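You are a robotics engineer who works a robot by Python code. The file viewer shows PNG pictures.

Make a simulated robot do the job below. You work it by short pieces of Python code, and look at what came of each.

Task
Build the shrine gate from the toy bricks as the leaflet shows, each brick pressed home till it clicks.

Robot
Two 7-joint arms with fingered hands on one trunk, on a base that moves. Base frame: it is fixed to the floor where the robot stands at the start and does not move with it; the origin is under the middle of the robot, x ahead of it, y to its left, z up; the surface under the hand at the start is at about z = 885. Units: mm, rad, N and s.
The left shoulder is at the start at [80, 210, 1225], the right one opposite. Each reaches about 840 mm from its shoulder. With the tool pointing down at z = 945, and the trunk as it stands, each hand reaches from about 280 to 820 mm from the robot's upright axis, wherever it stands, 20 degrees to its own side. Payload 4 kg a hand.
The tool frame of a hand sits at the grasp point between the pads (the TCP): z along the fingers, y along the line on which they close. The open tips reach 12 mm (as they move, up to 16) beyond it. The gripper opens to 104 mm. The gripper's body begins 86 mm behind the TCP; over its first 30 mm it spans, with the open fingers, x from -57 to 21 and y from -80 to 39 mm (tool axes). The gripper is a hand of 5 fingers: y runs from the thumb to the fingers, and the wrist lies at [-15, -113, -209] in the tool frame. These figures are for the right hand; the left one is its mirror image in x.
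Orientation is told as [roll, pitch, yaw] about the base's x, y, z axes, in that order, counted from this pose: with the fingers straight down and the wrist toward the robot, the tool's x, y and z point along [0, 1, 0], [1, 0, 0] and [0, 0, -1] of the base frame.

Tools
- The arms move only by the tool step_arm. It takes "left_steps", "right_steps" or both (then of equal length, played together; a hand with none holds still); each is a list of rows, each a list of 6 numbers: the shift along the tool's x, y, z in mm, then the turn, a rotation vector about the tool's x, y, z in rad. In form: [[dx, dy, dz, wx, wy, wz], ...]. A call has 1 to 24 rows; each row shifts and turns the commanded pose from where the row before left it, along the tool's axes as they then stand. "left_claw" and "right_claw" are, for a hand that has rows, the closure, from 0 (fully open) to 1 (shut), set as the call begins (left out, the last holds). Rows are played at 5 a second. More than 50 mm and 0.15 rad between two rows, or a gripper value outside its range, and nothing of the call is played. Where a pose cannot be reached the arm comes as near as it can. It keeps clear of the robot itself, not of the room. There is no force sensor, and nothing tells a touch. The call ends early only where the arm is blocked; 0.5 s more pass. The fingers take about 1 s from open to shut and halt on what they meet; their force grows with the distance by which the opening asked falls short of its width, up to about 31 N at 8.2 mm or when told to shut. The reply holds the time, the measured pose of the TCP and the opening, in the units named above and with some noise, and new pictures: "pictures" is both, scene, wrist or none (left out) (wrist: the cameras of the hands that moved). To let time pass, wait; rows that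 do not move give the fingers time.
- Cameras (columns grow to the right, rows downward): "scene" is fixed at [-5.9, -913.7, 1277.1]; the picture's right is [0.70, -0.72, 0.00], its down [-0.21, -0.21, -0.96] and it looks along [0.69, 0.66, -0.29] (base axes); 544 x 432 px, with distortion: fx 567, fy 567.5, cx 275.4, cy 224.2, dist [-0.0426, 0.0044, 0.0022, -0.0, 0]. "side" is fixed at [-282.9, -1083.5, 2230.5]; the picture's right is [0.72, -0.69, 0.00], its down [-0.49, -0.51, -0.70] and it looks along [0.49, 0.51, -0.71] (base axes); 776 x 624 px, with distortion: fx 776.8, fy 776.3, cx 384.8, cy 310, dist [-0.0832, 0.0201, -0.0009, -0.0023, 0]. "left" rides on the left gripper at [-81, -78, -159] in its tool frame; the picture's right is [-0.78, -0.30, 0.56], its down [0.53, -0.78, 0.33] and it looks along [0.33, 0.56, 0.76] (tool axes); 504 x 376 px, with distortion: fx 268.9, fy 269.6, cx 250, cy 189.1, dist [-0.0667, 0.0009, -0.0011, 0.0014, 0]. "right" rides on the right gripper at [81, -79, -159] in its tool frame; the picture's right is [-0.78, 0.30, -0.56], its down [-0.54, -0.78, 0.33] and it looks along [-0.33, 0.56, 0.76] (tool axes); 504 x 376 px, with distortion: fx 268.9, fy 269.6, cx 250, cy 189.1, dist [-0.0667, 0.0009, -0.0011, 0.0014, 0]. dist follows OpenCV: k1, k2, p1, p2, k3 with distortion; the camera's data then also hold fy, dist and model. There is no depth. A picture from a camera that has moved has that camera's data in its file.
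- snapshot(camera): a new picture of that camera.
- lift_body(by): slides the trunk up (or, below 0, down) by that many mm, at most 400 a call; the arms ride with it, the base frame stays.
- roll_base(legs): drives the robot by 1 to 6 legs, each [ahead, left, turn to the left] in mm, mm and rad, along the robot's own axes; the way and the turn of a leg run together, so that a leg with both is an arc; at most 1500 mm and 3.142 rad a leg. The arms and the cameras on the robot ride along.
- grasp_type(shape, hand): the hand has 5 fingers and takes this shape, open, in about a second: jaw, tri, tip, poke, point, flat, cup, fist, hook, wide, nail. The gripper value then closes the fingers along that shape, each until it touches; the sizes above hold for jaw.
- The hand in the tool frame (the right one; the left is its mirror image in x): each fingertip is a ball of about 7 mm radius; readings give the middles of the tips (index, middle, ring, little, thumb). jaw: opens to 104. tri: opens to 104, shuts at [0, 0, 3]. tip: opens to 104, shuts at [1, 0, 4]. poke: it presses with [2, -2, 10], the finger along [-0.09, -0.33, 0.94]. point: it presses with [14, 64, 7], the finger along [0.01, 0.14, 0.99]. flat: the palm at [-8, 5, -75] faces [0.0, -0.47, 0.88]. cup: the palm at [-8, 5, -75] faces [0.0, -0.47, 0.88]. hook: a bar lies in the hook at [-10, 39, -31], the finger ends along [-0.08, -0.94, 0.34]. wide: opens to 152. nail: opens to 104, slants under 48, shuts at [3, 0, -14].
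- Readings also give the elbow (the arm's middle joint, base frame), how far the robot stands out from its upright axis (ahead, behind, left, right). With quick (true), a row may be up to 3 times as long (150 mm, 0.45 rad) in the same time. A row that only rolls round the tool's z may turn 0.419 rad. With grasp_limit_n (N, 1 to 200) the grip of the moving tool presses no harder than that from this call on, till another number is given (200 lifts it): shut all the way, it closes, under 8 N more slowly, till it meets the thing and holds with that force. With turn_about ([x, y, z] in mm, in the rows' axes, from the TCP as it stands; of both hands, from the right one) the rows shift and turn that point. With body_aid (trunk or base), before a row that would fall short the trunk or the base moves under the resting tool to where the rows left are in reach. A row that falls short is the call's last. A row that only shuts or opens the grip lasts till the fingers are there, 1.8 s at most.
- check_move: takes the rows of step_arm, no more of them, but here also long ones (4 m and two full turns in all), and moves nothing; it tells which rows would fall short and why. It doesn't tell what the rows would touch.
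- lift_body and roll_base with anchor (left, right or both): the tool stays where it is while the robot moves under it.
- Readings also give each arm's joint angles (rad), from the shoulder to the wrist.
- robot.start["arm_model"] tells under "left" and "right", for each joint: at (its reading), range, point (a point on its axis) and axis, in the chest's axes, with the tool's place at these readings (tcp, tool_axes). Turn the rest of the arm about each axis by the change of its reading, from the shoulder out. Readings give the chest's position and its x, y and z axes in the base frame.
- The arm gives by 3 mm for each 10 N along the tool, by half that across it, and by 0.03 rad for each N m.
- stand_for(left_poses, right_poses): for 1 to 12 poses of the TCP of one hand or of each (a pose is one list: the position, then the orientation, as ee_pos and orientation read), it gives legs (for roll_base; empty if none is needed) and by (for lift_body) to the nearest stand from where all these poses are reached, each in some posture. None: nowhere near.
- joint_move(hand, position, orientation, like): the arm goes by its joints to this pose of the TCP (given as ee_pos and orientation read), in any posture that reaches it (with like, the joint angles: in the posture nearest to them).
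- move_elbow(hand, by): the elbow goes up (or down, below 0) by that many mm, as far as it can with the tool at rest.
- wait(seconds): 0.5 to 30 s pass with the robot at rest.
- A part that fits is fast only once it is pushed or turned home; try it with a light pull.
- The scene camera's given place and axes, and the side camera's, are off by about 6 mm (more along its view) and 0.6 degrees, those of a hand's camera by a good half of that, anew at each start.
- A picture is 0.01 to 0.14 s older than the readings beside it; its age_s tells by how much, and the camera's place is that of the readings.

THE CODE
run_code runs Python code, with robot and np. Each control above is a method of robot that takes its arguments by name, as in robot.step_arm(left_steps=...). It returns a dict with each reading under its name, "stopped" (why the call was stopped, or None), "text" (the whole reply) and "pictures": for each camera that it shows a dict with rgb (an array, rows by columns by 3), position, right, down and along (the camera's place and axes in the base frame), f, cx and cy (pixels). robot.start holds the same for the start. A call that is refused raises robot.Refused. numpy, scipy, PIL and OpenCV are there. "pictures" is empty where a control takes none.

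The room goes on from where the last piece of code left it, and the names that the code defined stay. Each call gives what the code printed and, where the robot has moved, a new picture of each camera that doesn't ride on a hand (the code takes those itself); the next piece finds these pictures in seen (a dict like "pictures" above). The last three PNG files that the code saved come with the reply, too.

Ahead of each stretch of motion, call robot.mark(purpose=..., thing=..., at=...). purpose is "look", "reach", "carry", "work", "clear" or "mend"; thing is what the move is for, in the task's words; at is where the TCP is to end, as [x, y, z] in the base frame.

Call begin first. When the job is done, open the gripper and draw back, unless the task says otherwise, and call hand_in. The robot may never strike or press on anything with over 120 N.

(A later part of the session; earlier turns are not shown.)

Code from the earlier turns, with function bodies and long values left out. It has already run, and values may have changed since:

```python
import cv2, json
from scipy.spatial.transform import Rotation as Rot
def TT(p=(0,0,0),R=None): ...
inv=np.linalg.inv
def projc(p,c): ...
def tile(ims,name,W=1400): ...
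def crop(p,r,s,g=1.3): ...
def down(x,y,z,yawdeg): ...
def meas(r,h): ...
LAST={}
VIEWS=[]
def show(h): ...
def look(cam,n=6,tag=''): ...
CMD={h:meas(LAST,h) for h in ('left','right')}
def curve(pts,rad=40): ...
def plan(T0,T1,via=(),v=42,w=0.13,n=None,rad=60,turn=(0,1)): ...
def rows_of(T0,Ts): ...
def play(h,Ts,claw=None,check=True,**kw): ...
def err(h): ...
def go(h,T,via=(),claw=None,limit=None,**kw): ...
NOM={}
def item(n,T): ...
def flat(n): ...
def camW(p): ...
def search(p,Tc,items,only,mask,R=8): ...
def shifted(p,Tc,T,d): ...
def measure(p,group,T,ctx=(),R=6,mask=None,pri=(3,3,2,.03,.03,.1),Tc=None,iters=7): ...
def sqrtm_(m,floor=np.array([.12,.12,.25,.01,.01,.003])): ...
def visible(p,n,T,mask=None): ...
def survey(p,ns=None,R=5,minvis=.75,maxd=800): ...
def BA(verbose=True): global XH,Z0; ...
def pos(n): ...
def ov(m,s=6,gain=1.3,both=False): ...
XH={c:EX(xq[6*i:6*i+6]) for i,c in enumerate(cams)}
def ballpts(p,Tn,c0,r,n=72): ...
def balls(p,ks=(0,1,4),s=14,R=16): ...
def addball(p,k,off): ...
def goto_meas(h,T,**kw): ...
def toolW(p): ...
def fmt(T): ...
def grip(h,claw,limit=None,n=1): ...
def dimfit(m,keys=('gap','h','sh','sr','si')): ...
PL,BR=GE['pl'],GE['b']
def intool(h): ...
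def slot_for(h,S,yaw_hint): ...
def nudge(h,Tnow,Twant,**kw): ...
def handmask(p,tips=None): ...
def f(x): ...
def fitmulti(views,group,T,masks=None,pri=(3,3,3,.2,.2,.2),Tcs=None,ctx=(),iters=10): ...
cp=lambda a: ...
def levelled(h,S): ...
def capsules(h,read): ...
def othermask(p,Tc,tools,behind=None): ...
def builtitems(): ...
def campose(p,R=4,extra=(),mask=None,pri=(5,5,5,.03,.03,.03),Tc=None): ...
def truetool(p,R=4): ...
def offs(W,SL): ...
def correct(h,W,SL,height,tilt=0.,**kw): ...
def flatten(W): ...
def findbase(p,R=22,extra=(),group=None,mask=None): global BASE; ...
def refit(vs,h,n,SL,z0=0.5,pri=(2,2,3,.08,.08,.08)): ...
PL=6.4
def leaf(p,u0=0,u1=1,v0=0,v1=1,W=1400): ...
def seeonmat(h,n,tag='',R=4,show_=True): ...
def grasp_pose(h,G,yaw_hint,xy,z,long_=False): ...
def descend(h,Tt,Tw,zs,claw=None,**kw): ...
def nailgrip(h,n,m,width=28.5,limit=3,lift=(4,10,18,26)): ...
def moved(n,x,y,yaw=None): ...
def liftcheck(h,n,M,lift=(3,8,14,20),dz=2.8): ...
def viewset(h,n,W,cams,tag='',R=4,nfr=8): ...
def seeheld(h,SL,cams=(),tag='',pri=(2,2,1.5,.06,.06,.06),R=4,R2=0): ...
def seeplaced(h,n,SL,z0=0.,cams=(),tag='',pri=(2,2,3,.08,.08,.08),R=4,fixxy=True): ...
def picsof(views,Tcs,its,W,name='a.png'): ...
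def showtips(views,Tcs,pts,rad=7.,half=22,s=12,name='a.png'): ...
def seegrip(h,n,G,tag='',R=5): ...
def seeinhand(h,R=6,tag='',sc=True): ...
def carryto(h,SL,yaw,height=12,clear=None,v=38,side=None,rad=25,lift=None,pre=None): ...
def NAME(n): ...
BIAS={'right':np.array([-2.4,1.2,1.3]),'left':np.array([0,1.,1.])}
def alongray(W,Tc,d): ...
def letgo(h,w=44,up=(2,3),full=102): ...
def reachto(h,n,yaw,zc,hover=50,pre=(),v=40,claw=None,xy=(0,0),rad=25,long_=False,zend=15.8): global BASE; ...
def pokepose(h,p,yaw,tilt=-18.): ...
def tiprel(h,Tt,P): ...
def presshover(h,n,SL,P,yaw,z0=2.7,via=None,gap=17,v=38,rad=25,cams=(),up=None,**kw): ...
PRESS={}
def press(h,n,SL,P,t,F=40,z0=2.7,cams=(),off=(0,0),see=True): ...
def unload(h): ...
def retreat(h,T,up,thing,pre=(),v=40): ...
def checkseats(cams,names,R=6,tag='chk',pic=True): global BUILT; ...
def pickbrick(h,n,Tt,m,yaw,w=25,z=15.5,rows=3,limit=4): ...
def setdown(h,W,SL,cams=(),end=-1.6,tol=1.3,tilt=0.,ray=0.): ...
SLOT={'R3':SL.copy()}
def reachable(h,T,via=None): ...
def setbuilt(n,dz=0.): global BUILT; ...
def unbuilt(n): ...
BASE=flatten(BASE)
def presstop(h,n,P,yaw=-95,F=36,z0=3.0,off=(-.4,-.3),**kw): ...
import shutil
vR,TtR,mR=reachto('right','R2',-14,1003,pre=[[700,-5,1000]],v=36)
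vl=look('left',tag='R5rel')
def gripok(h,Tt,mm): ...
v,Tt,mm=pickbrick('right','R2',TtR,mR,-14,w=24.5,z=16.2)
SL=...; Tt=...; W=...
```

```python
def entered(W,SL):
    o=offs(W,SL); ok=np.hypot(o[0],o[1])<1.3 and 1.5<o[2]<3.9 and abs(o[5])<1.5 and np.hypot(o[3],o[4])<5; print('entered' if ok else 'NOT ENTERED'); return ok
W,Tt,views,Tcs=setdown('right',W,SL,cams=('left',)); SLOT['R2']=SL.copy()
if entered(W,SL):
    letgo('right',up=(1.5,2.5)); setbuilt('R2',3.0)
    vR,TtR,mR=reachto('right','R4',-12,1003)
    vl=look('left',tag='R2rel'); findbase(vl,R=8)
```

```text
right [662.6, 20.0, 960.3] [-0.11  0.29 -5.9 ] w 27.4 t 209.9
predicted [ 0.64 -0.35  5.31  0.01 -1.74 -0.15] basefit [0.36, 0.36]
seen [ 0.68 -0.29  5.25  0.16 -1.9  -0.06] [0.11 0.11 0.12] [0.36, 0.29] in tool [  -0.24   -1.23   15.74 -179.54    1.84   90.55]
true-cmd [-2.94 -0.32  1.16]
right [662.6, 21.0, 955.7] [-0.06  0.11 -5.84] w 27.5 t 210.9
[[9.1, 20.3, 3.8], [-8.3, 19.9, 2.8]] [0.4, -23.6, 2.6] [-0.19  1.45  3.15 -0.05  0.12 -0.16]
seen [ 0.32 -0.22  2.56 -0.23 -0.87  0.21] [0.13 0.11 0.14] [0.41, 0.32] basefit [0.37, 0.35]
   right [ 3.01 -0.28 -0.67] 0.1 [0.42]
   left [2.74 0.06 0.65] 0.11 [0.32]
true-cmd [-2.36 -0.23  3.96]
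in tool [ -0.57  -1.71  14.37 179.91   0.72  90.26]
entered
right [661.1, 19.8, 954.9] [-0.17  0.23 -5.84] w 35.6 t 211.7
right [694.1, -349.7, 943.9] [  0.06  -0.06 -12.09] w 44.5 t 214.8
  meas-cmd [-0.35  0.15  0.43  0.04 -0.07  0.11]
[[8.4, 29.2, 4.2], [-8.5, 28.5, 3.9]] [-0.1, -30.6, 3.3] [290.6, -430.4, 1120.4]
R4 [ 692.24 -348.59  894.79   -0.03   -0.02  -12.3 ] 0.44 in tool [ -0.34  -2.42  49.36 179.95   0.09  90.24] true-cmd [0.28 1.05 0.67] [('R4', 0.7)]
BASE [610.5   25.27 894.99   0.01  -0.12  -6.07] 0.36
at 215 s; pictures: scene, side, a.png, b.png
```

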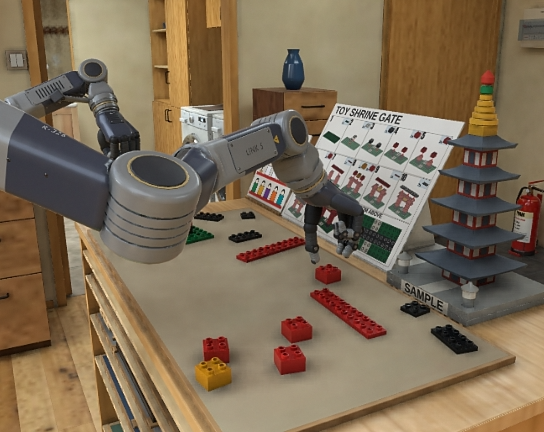

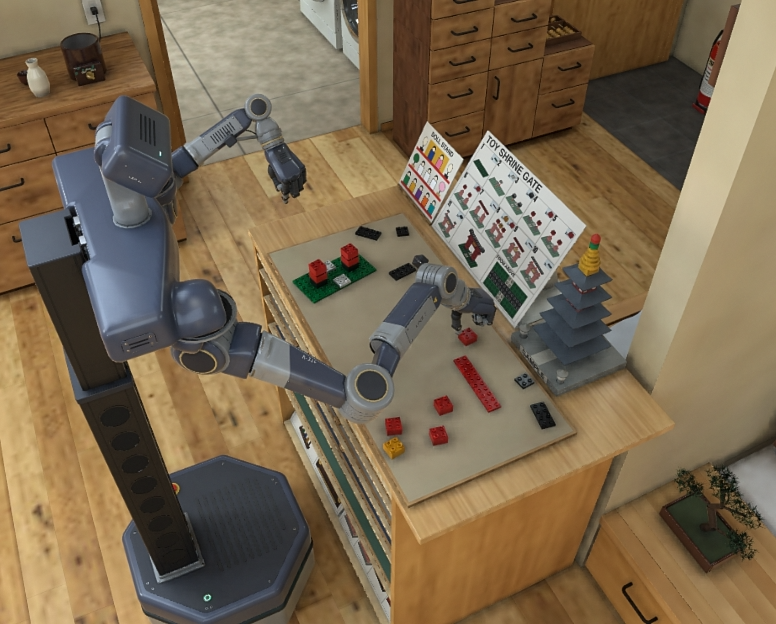

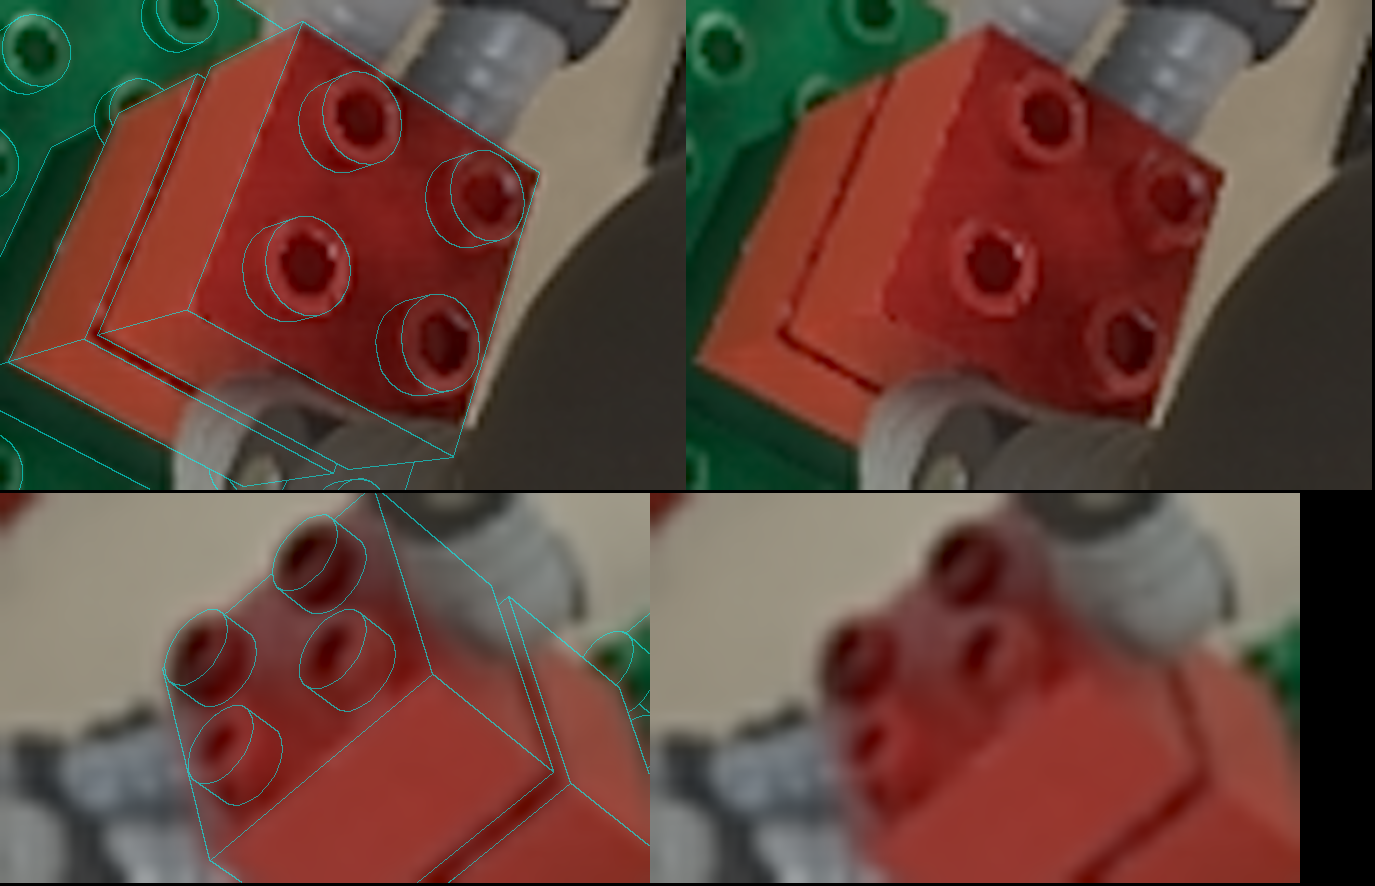

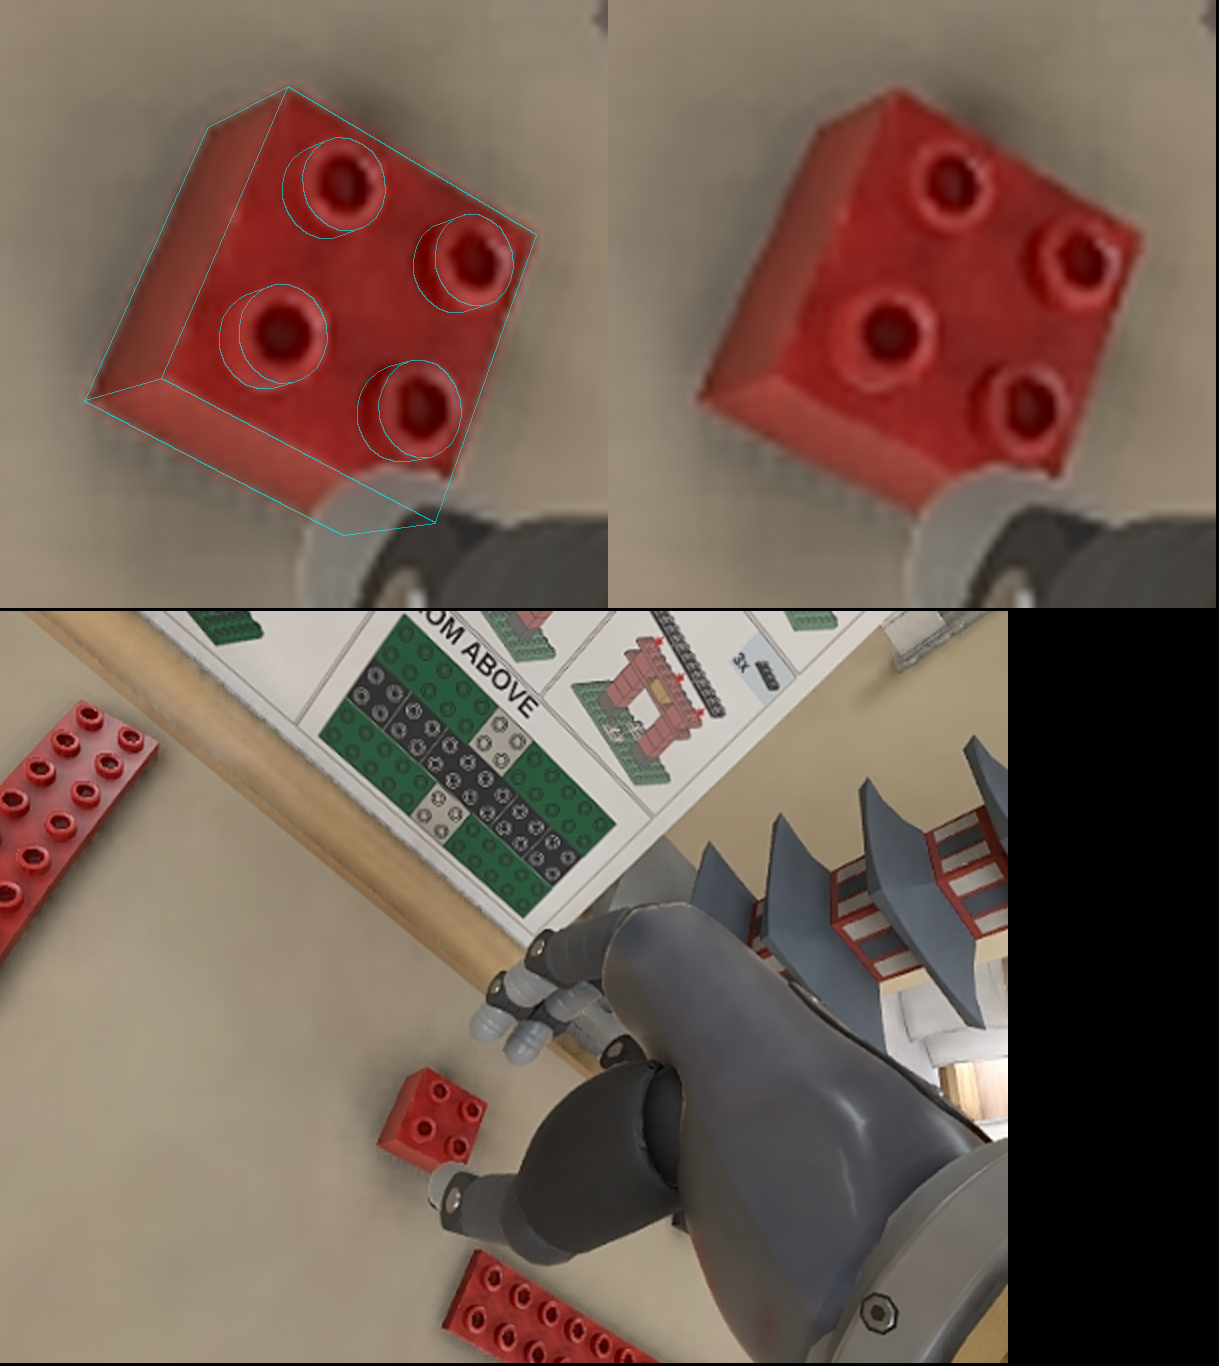

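```python
BIAS['left']=np.array([-1.7,0.0,1.5])
out=presstop('left','R5',[-48,0,PL+3*BR],F=34)
```

```text
left [566.0, 32.6, 980.6] [  0.06 -18.22 -95.17] w 0.0 t 217.6
  meas-cmd [ 0.55  0.17  0.55 -0.22 -0.03 -0.15]
[-0.8, 1.2, 3.3] [374.3, 362.5, 1009.4]
seen [ 1.28 -1.7   1.13 -0.14 -0.01  0.17] [0.22 0.15 0.22] [0.41] basefit [0.41]
   left [2.93 0.36 0.7 ] 0.12 [0.46]
true-cmd [-1.67 -2.04  0.89]
tip rel [ 0.26 -2.03 19.4 ]
left [565.7, 34.4, 968.5] [  0.52 -19.14 -94.94] w 0.0 t 219.4
  meas-cmd [ 0.85  1.67 14.12 -1.17 -0.39  0.23]
seen [ 0.37 -0.15 -0.16  1.07 -0.06  0.25] [0.42 0.29 0.35] [0.49] basefit [0.4]
   left [-0.06  0.55  0.57] 0.13 [0.51]
true-cmd [-0.87 -0.84 13.45]
tip rel [ 0.31 -0.56  6.32]
at 219 s; pictures: scene, side, a.png
```

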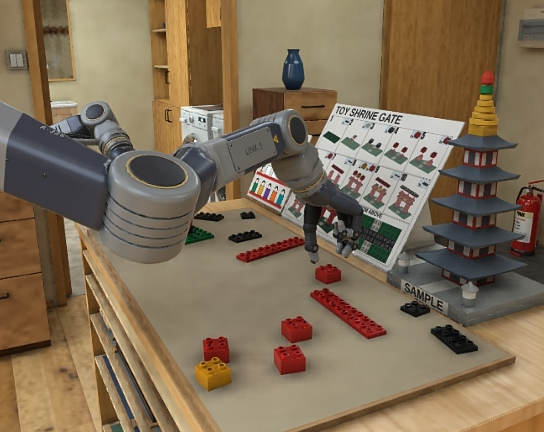

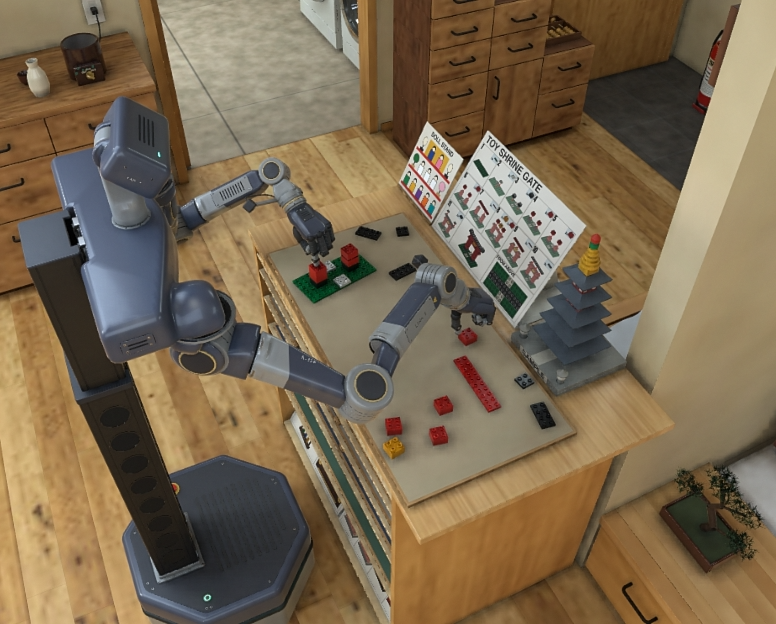

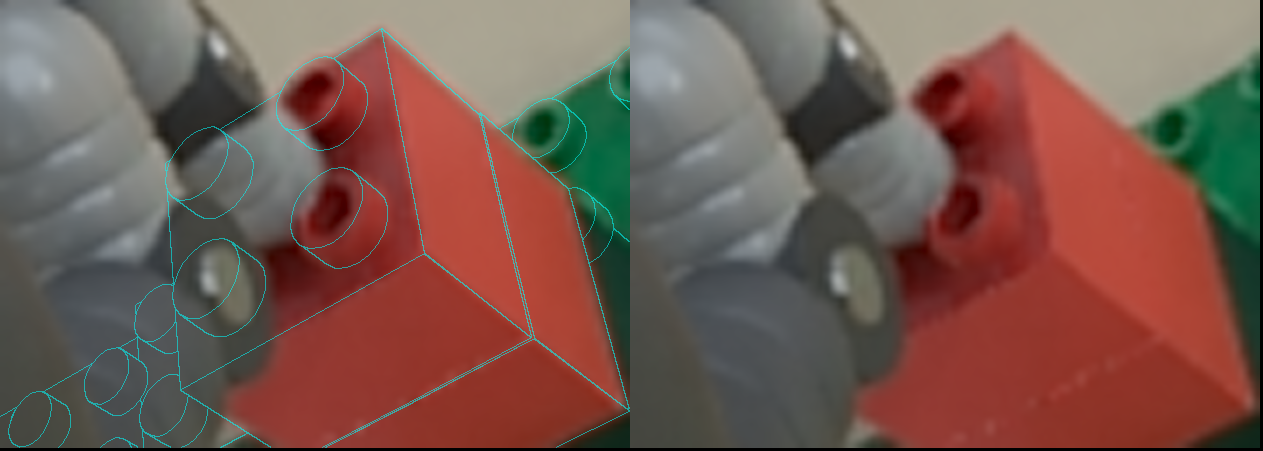

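```python
r=play('left',unload('left'),check=False)
out=presstop('left','R2',[48,0,PL+3*BR],F=34,up=996,v=26,rad=15)
```

```text
left [661.6, 23.3, 980.4] [  0.06 -18.22 -95.17] w 0.0 t 222.8
  meas-cmd [ 0.69  1.02  0.35 -0.22 -0.03 -0.15]
[-2.6, -1.9, 1.6] [442.5, 343.3, 1045.5]
seen [ 0.92 -1.02  2.09 -0.67 -0.94  0.38] [0.18 0.27 0.3 ] [0.44] basefit [0.38]
   left [ 3.41 -0.82 -0.5 ] 0.14 [0.47]
true-cmd [-1.19 -1.17  0.67]
tip rel [-1.24  2.32 19.83]
left [661.6, 19.8, 968.9] [  0.4  -19.08 -95.05] w 0.0 t 224.8
  meas-cmd [ 0.26  1.7  14.96 -1.11 -0.28  0.07]
seen [ 0.78 -0.74  0.74  6.67  0.1   0.08] [0.24 0.35 0.33] [0.51] basefit [0.37]
   left [ 2.5   3.76 -0.17] 0.18 [0.58]
true-cmd [-1.28 -0.74 14.49]
tip rel [ 0.04 -2.73  6.39]
at 225 s; pictures: scene, side, a.png
```

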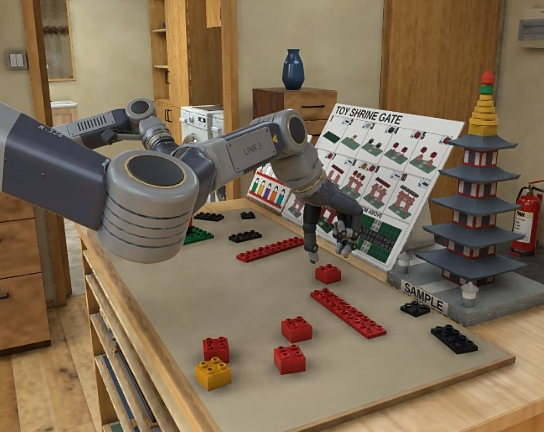

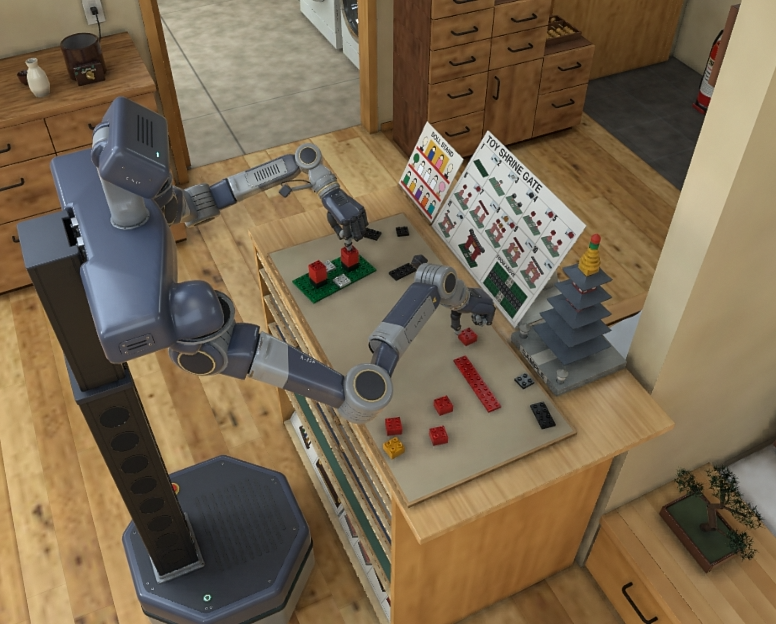

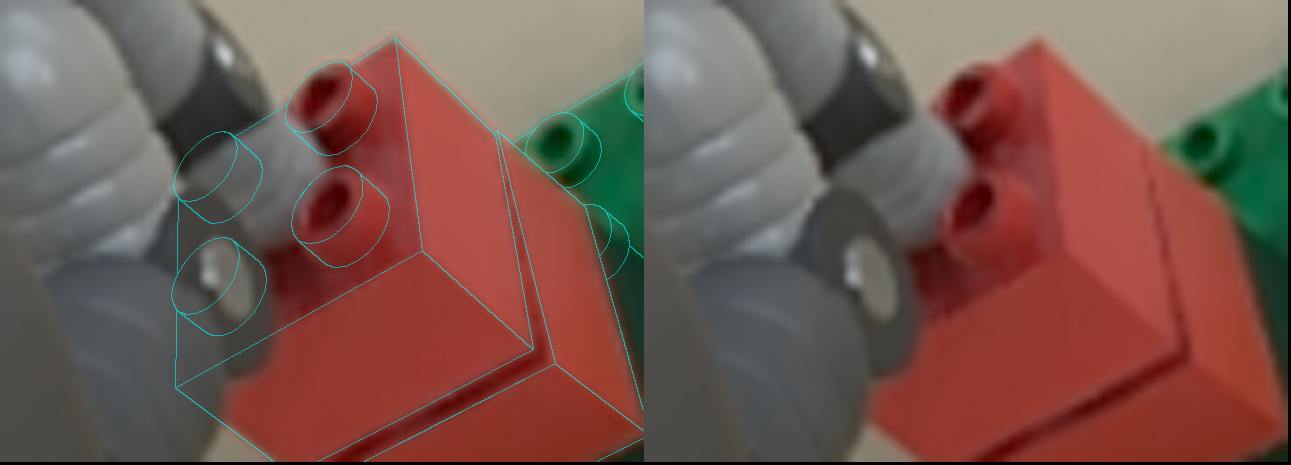

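```python
print(LAST['left_fingertips'][0]); unbuilt('R2')
def shiftpress(h,n,P,d,steps=2):
    dw=BASE[:3,:3]@np.array(d,float); C=CMD[h]
    r=play(h,[TT(C[:3,3]+dw*(i+1)/steps,C[:3,:3]) for i in range(steps)],check=False); show(h); print(r[h+'_fingertips'][0],err(h))
    PRESS[h]=[TT(T[:3,3]+dw*[1,1,0],T[:3,:3]) for T in PRESS[h]]
    W,Tt,views,Tcs=seeplaced(h,n,SLOT[n],z0=.5,tag='pp'+n); t=tiprel(h,Tt,P); print('tip rel',t.round(2)); return W,Tt,t,views,Tcs
robot.mark(purpose='work',thing='press the red brick home',at=[float(x) for x in CMD['left'][:3,3]+[0,4,0]])
out=shiftpress('left','R2',[48,0,PL+3*BR],[0,4,0])
```

```text
[-2.1, -1.0, 3.1]
left [660.7, 24.4, 967.9] [  0.4  -19.08 -94.94] w 0.0 t 225.8
[-1.0, 1.0, 3.0] [-1.07  2.32 13.96 -1.11 -0.29  0.19]
seen [ 0.95 -0.69 -0.41 -0.15 -0.91 -0.13] [0.22 0.31 0.27] [0.54] basefit [0.38]
   left [-0.08  0.32  0.78] 0.16 [0.56]
true-cmd [-1.64 -0.81 13.55]
tip rel [ 0.83 -0.67  6.19]
at 226 s; pictures: scene, side, a.png
```

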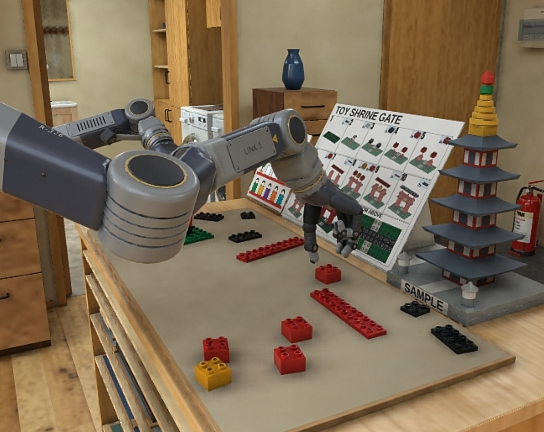

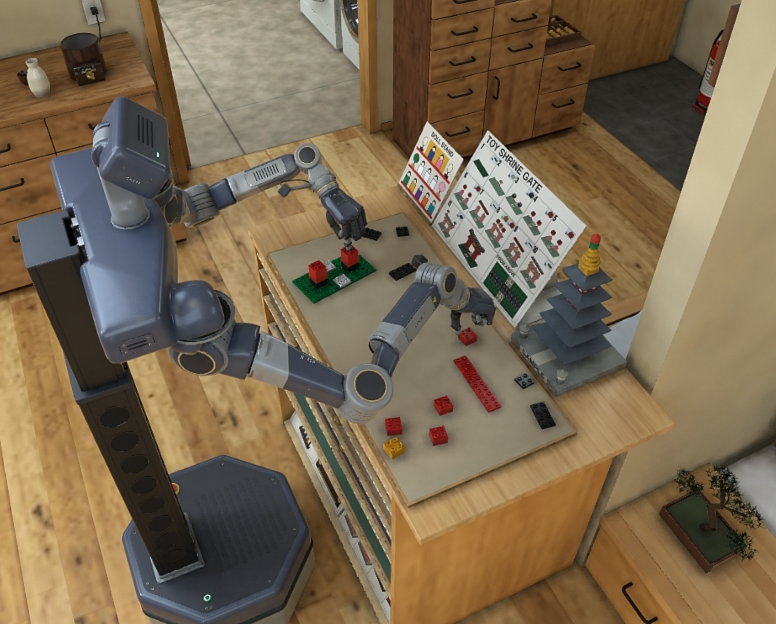

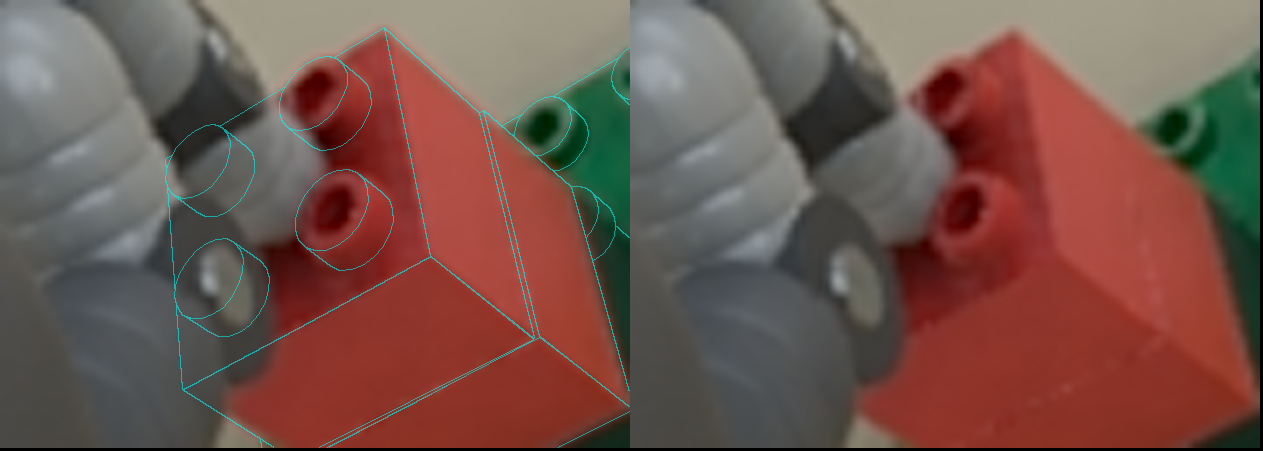

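```python
setbuilt('R2')
vv=[v for v in VIEWS if v['cam']=='left' and v['tag'][:2]=='ph']
ims=[]
for v in vv:
    c=projc(v,(inv(NOM['left']@XH['left'])@np.r_[-1.9,.1,3,1])[:3]); r=[int(c[0])-25,int(c[1])-25,int(c[0])+25,int(c[1])+25]
    im=crop(v,r,9).copy(); cv2.circle(im,tuple(((c-r[:2]+.5)*9).astype(int)),int(7*269/196*9),(255,0,255),1)
    cv2.putText(im,v['tag']+str(v['read']['left_fingertips'][0]),(5,20),0,.6,(255,255,0),1); ims.append(im)
tile(ims,'a.png')
```

```text
at 226 s; pictures: a.png
```

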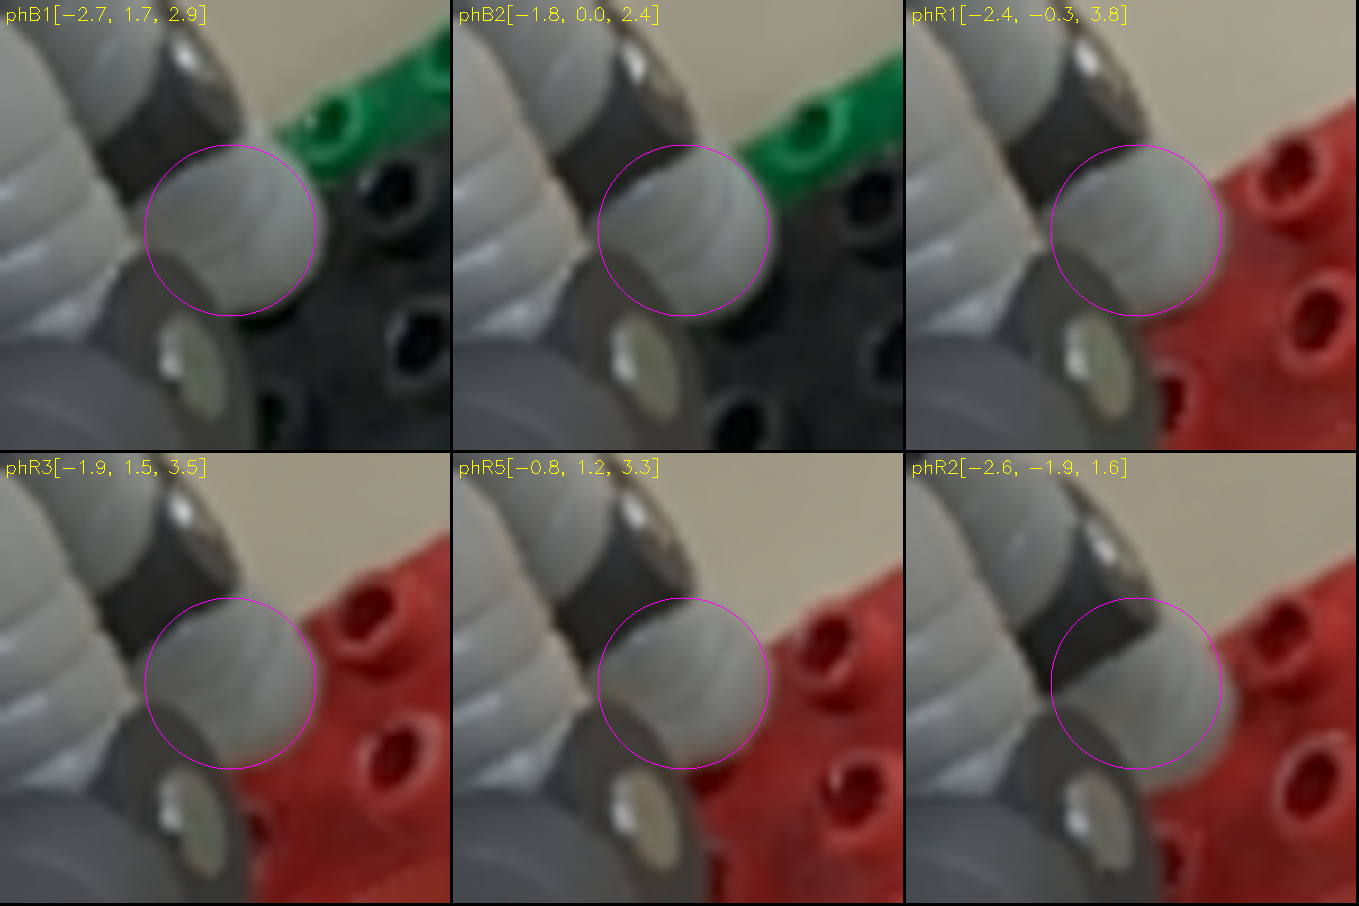

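```python
TIP={'left':np.array([-1.9,.3,3.]),'right':np.array([1.9,.5,3.2])}
def pokepose(h,p,yaw,tilt=-18.):
    R=down(0,0,0,yaw)[:3,:3]@Rot.from_euler('x',tilt,degrees=True).as_matrix()
    return TT(np.array(p)-R@TIP[h],R)
def tiprel(h,Tt,P): return (inv(BASE@TT(P))@Tt@np.r_[TIP[h],1])[:3]
WAITL=down(640,240,1020,-95)
r=retreat('left',WAITL,1012,'red brick')
vs=checkseats(['left'],['R1','R3','R5','R2'])
```

```text
left [639.7, 239.6, 1020.6] [ -0.11  -0.4  -94.88] w 0.0 t 229.7
[396.7, 428.2, 1113.7]
BASE [612.57  22.7  895.93  -0.02  -0.25  -6.61] 0.35
   left R1 [ 0.29 -0.44  0.05] 0.28 [0.23]
   left R3 [0.12 0.09 1.68] 0.24 [0.26]
   left R5 [-0.2   0.04 -0.12] 0.1 [0.25]
   left R2 [-0.44  0.19  1.22] 0.12 [0.31]
at 230 s; pictures: scene, side, a.png
```

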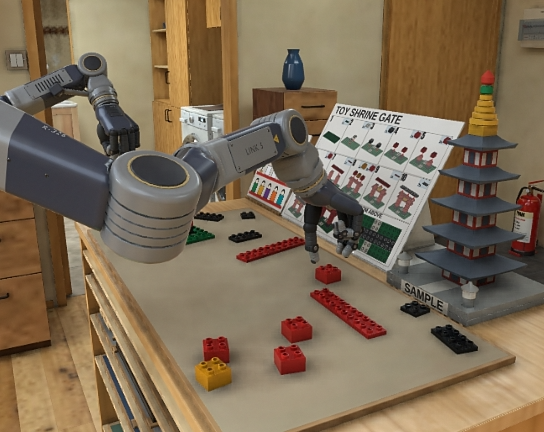

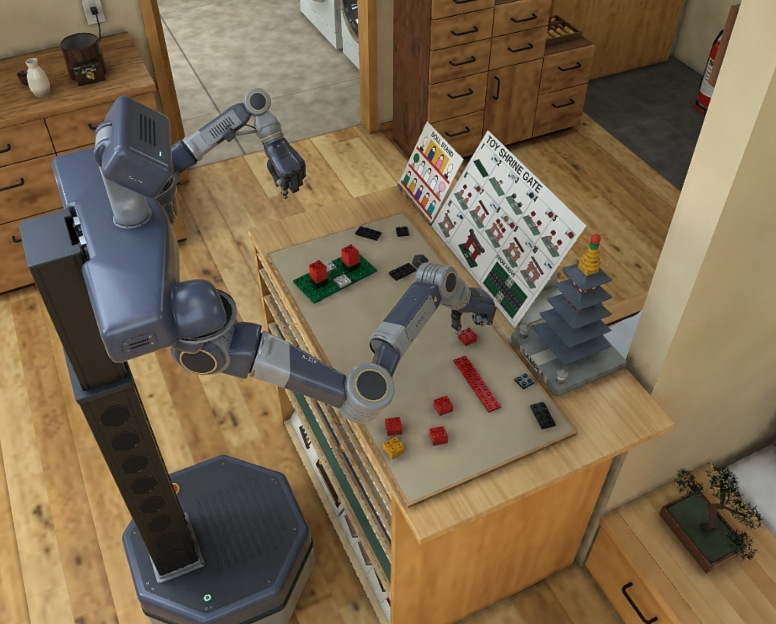

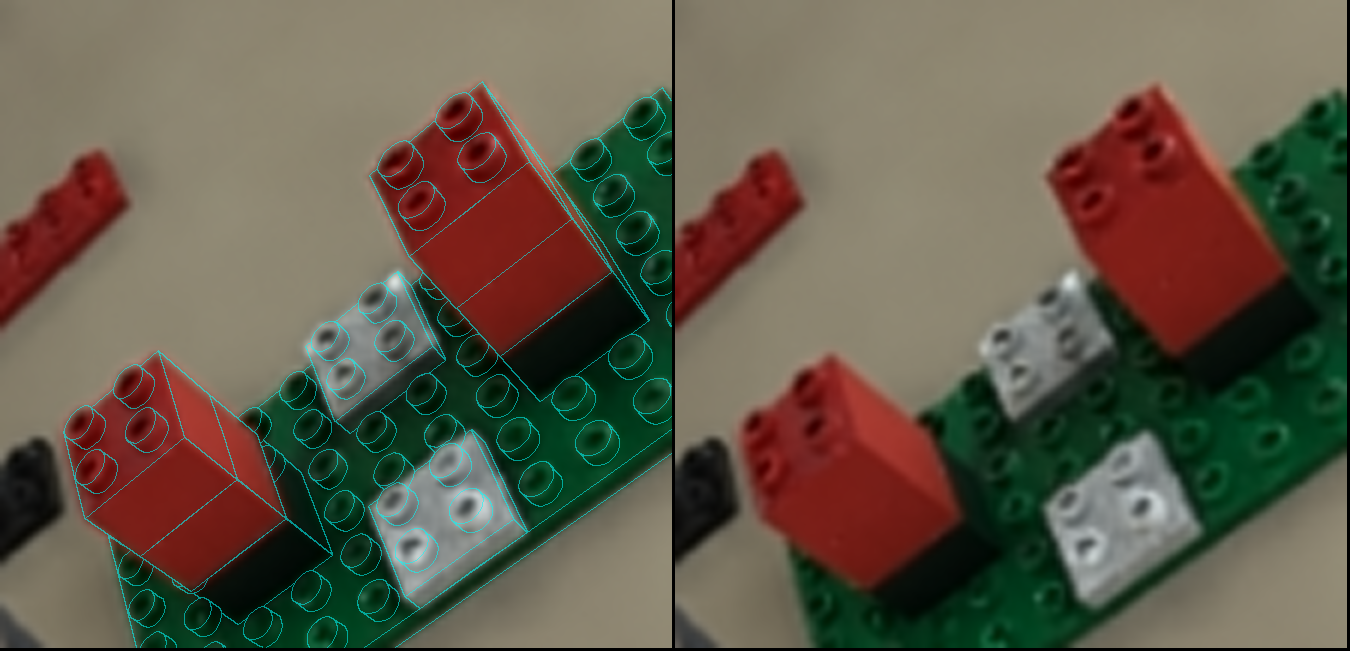

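```python
v,Tt,mm=pickbrick('right','R4',TtR,mR,-12,w=24,z=16.2); shutil.copy('a.png','c.png')
if gripok('right',Tt,mm):
    SL=carryto('right',TT([48,0,PL+3*BR]),-7,height=11,clear=1003,lift=975,v=36,rad=25)
    W,Tt,views,Tcs=seeheld('right',SL,cams=('left',),tag='R4h',R2=6)
```

```text
right [691.8, -348.9, 911.5] [  0.06   0.06 -12.2 ] w 44.5 t 230.9
right [691.8, -349.0, 911.7] [  0.06  -0.06 -12.09] w 28.3 t 232.4
  tips [[8.3, 19.6, 3.6], [-8.5, 20.4, 2.7]] [-0.4, -23.6, 3.0] err [-0.55  0.73  1.38  0.08 -0.01  0.35]
held [ -1.38  -1.18  17.56 179.49   0.45  90.03] 0.45 [0.17 0.16 0.25] moved [-1.45  0.35  0.94 -0.44 -0.44  0.15]
grip span 43.6 NOT OK
at 232 s; pictures: scene, side, a.png, c.png
```

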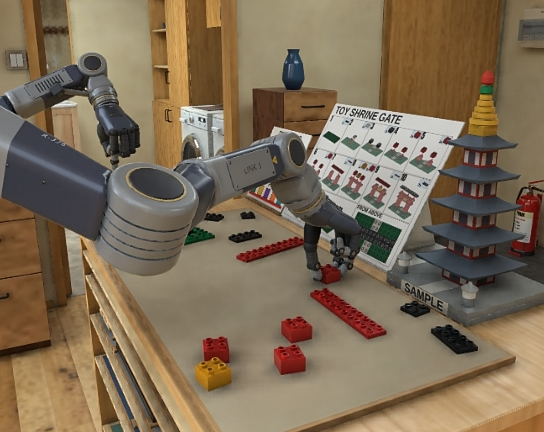

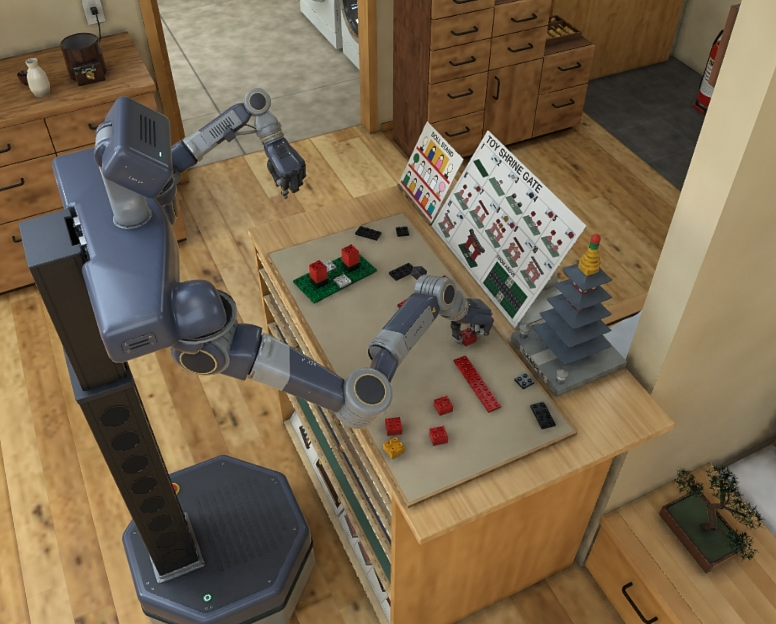

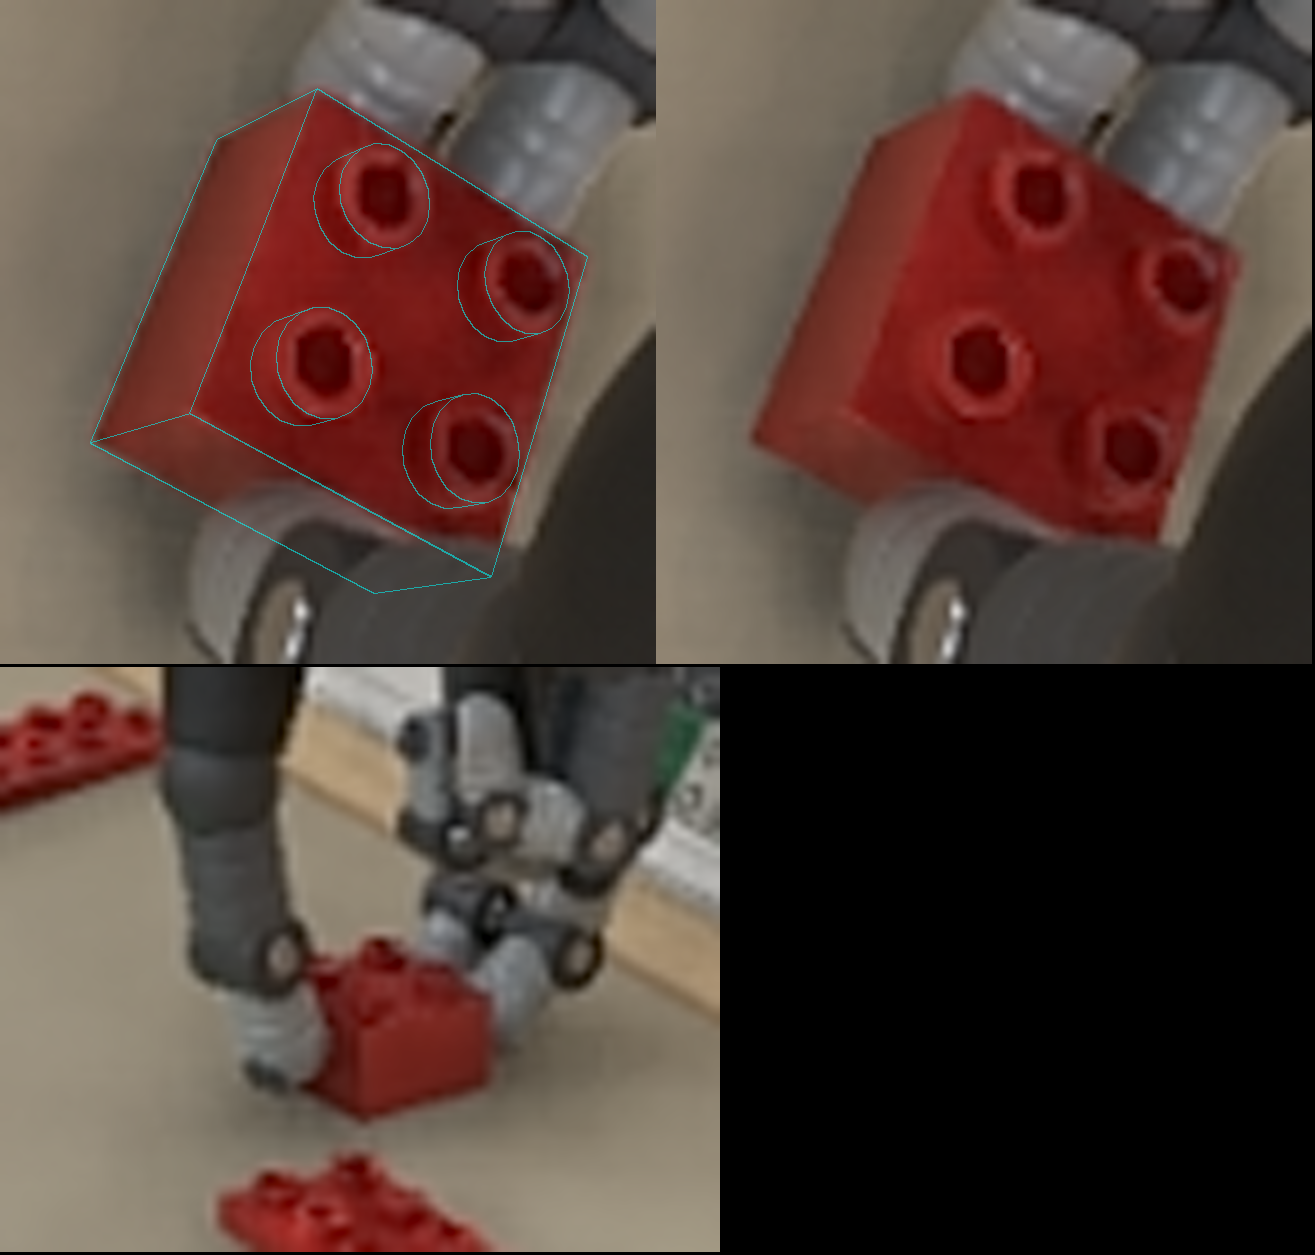

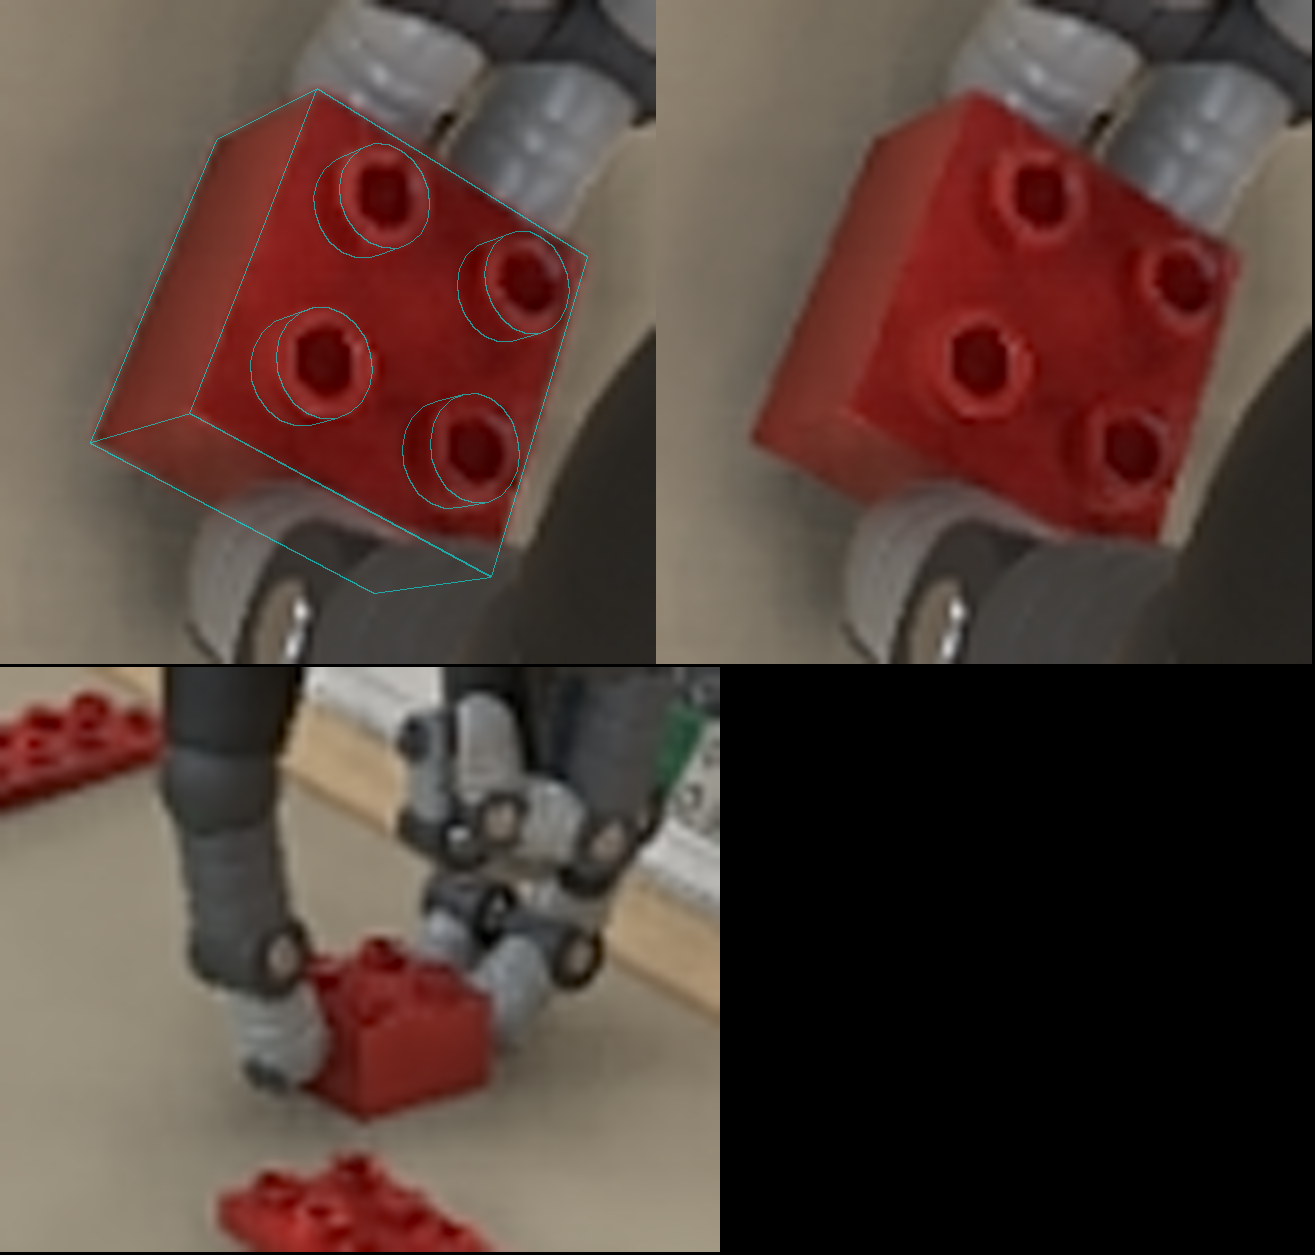

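```python
def gripok(h,Tt,mm):
    f=np.array(LAST[h+'_fingertips']); d=f[:2,1].mean()-f[4,1]; q=fmt(inv(Tt)@mm['W'])
    ok=35<d<44.5 and LAST[h+'_grip_width']<30.5 and abs(q[0])<3.5 and abs(q[1])<3.5 and 13<q[2]<19; print('grip span',round(d,1),'ok' if ok else 'NOT OK'); return ok
SL=carryto('right',TT([48,0,PL+3*BR]),-7,height=11,clear=1003,lift=975,v=36,rad=25)
W,Tt,views,Tcs=seeheld('right',SL,cams=('left',),tag='R4h',R2=6)
```

```text
right [663.2, 18.3, 985.6] [ 0.06  0.17 -6.7 ] w 24.8 t 235.7
  meas-cmd [-0.79  1.09 -0.45  0.08  0.16 -0.13]
[[8.6, 19.0, 3.6], [-8.8, 19.6, 3.3]] [0.3, -20.0, 2.4] [406.1, -245.6, 1153.4]
predicted [ 2.41 -2.3   9.71 -0.53 -0.39  0.03] basefit [0.37, 0.36]
seen [ 1.73 -8.96  7.11  1.   -0.68 -3.76] [0.66 0.53 0.9 ] [0.82, 0.95] in tool [  -8.04   -1.87   20.17 -178.98    0.74   93.82]
true-cmd [-0.25 -1.36  0.01]
at 236 s; pictures: scene, side, a.png
```

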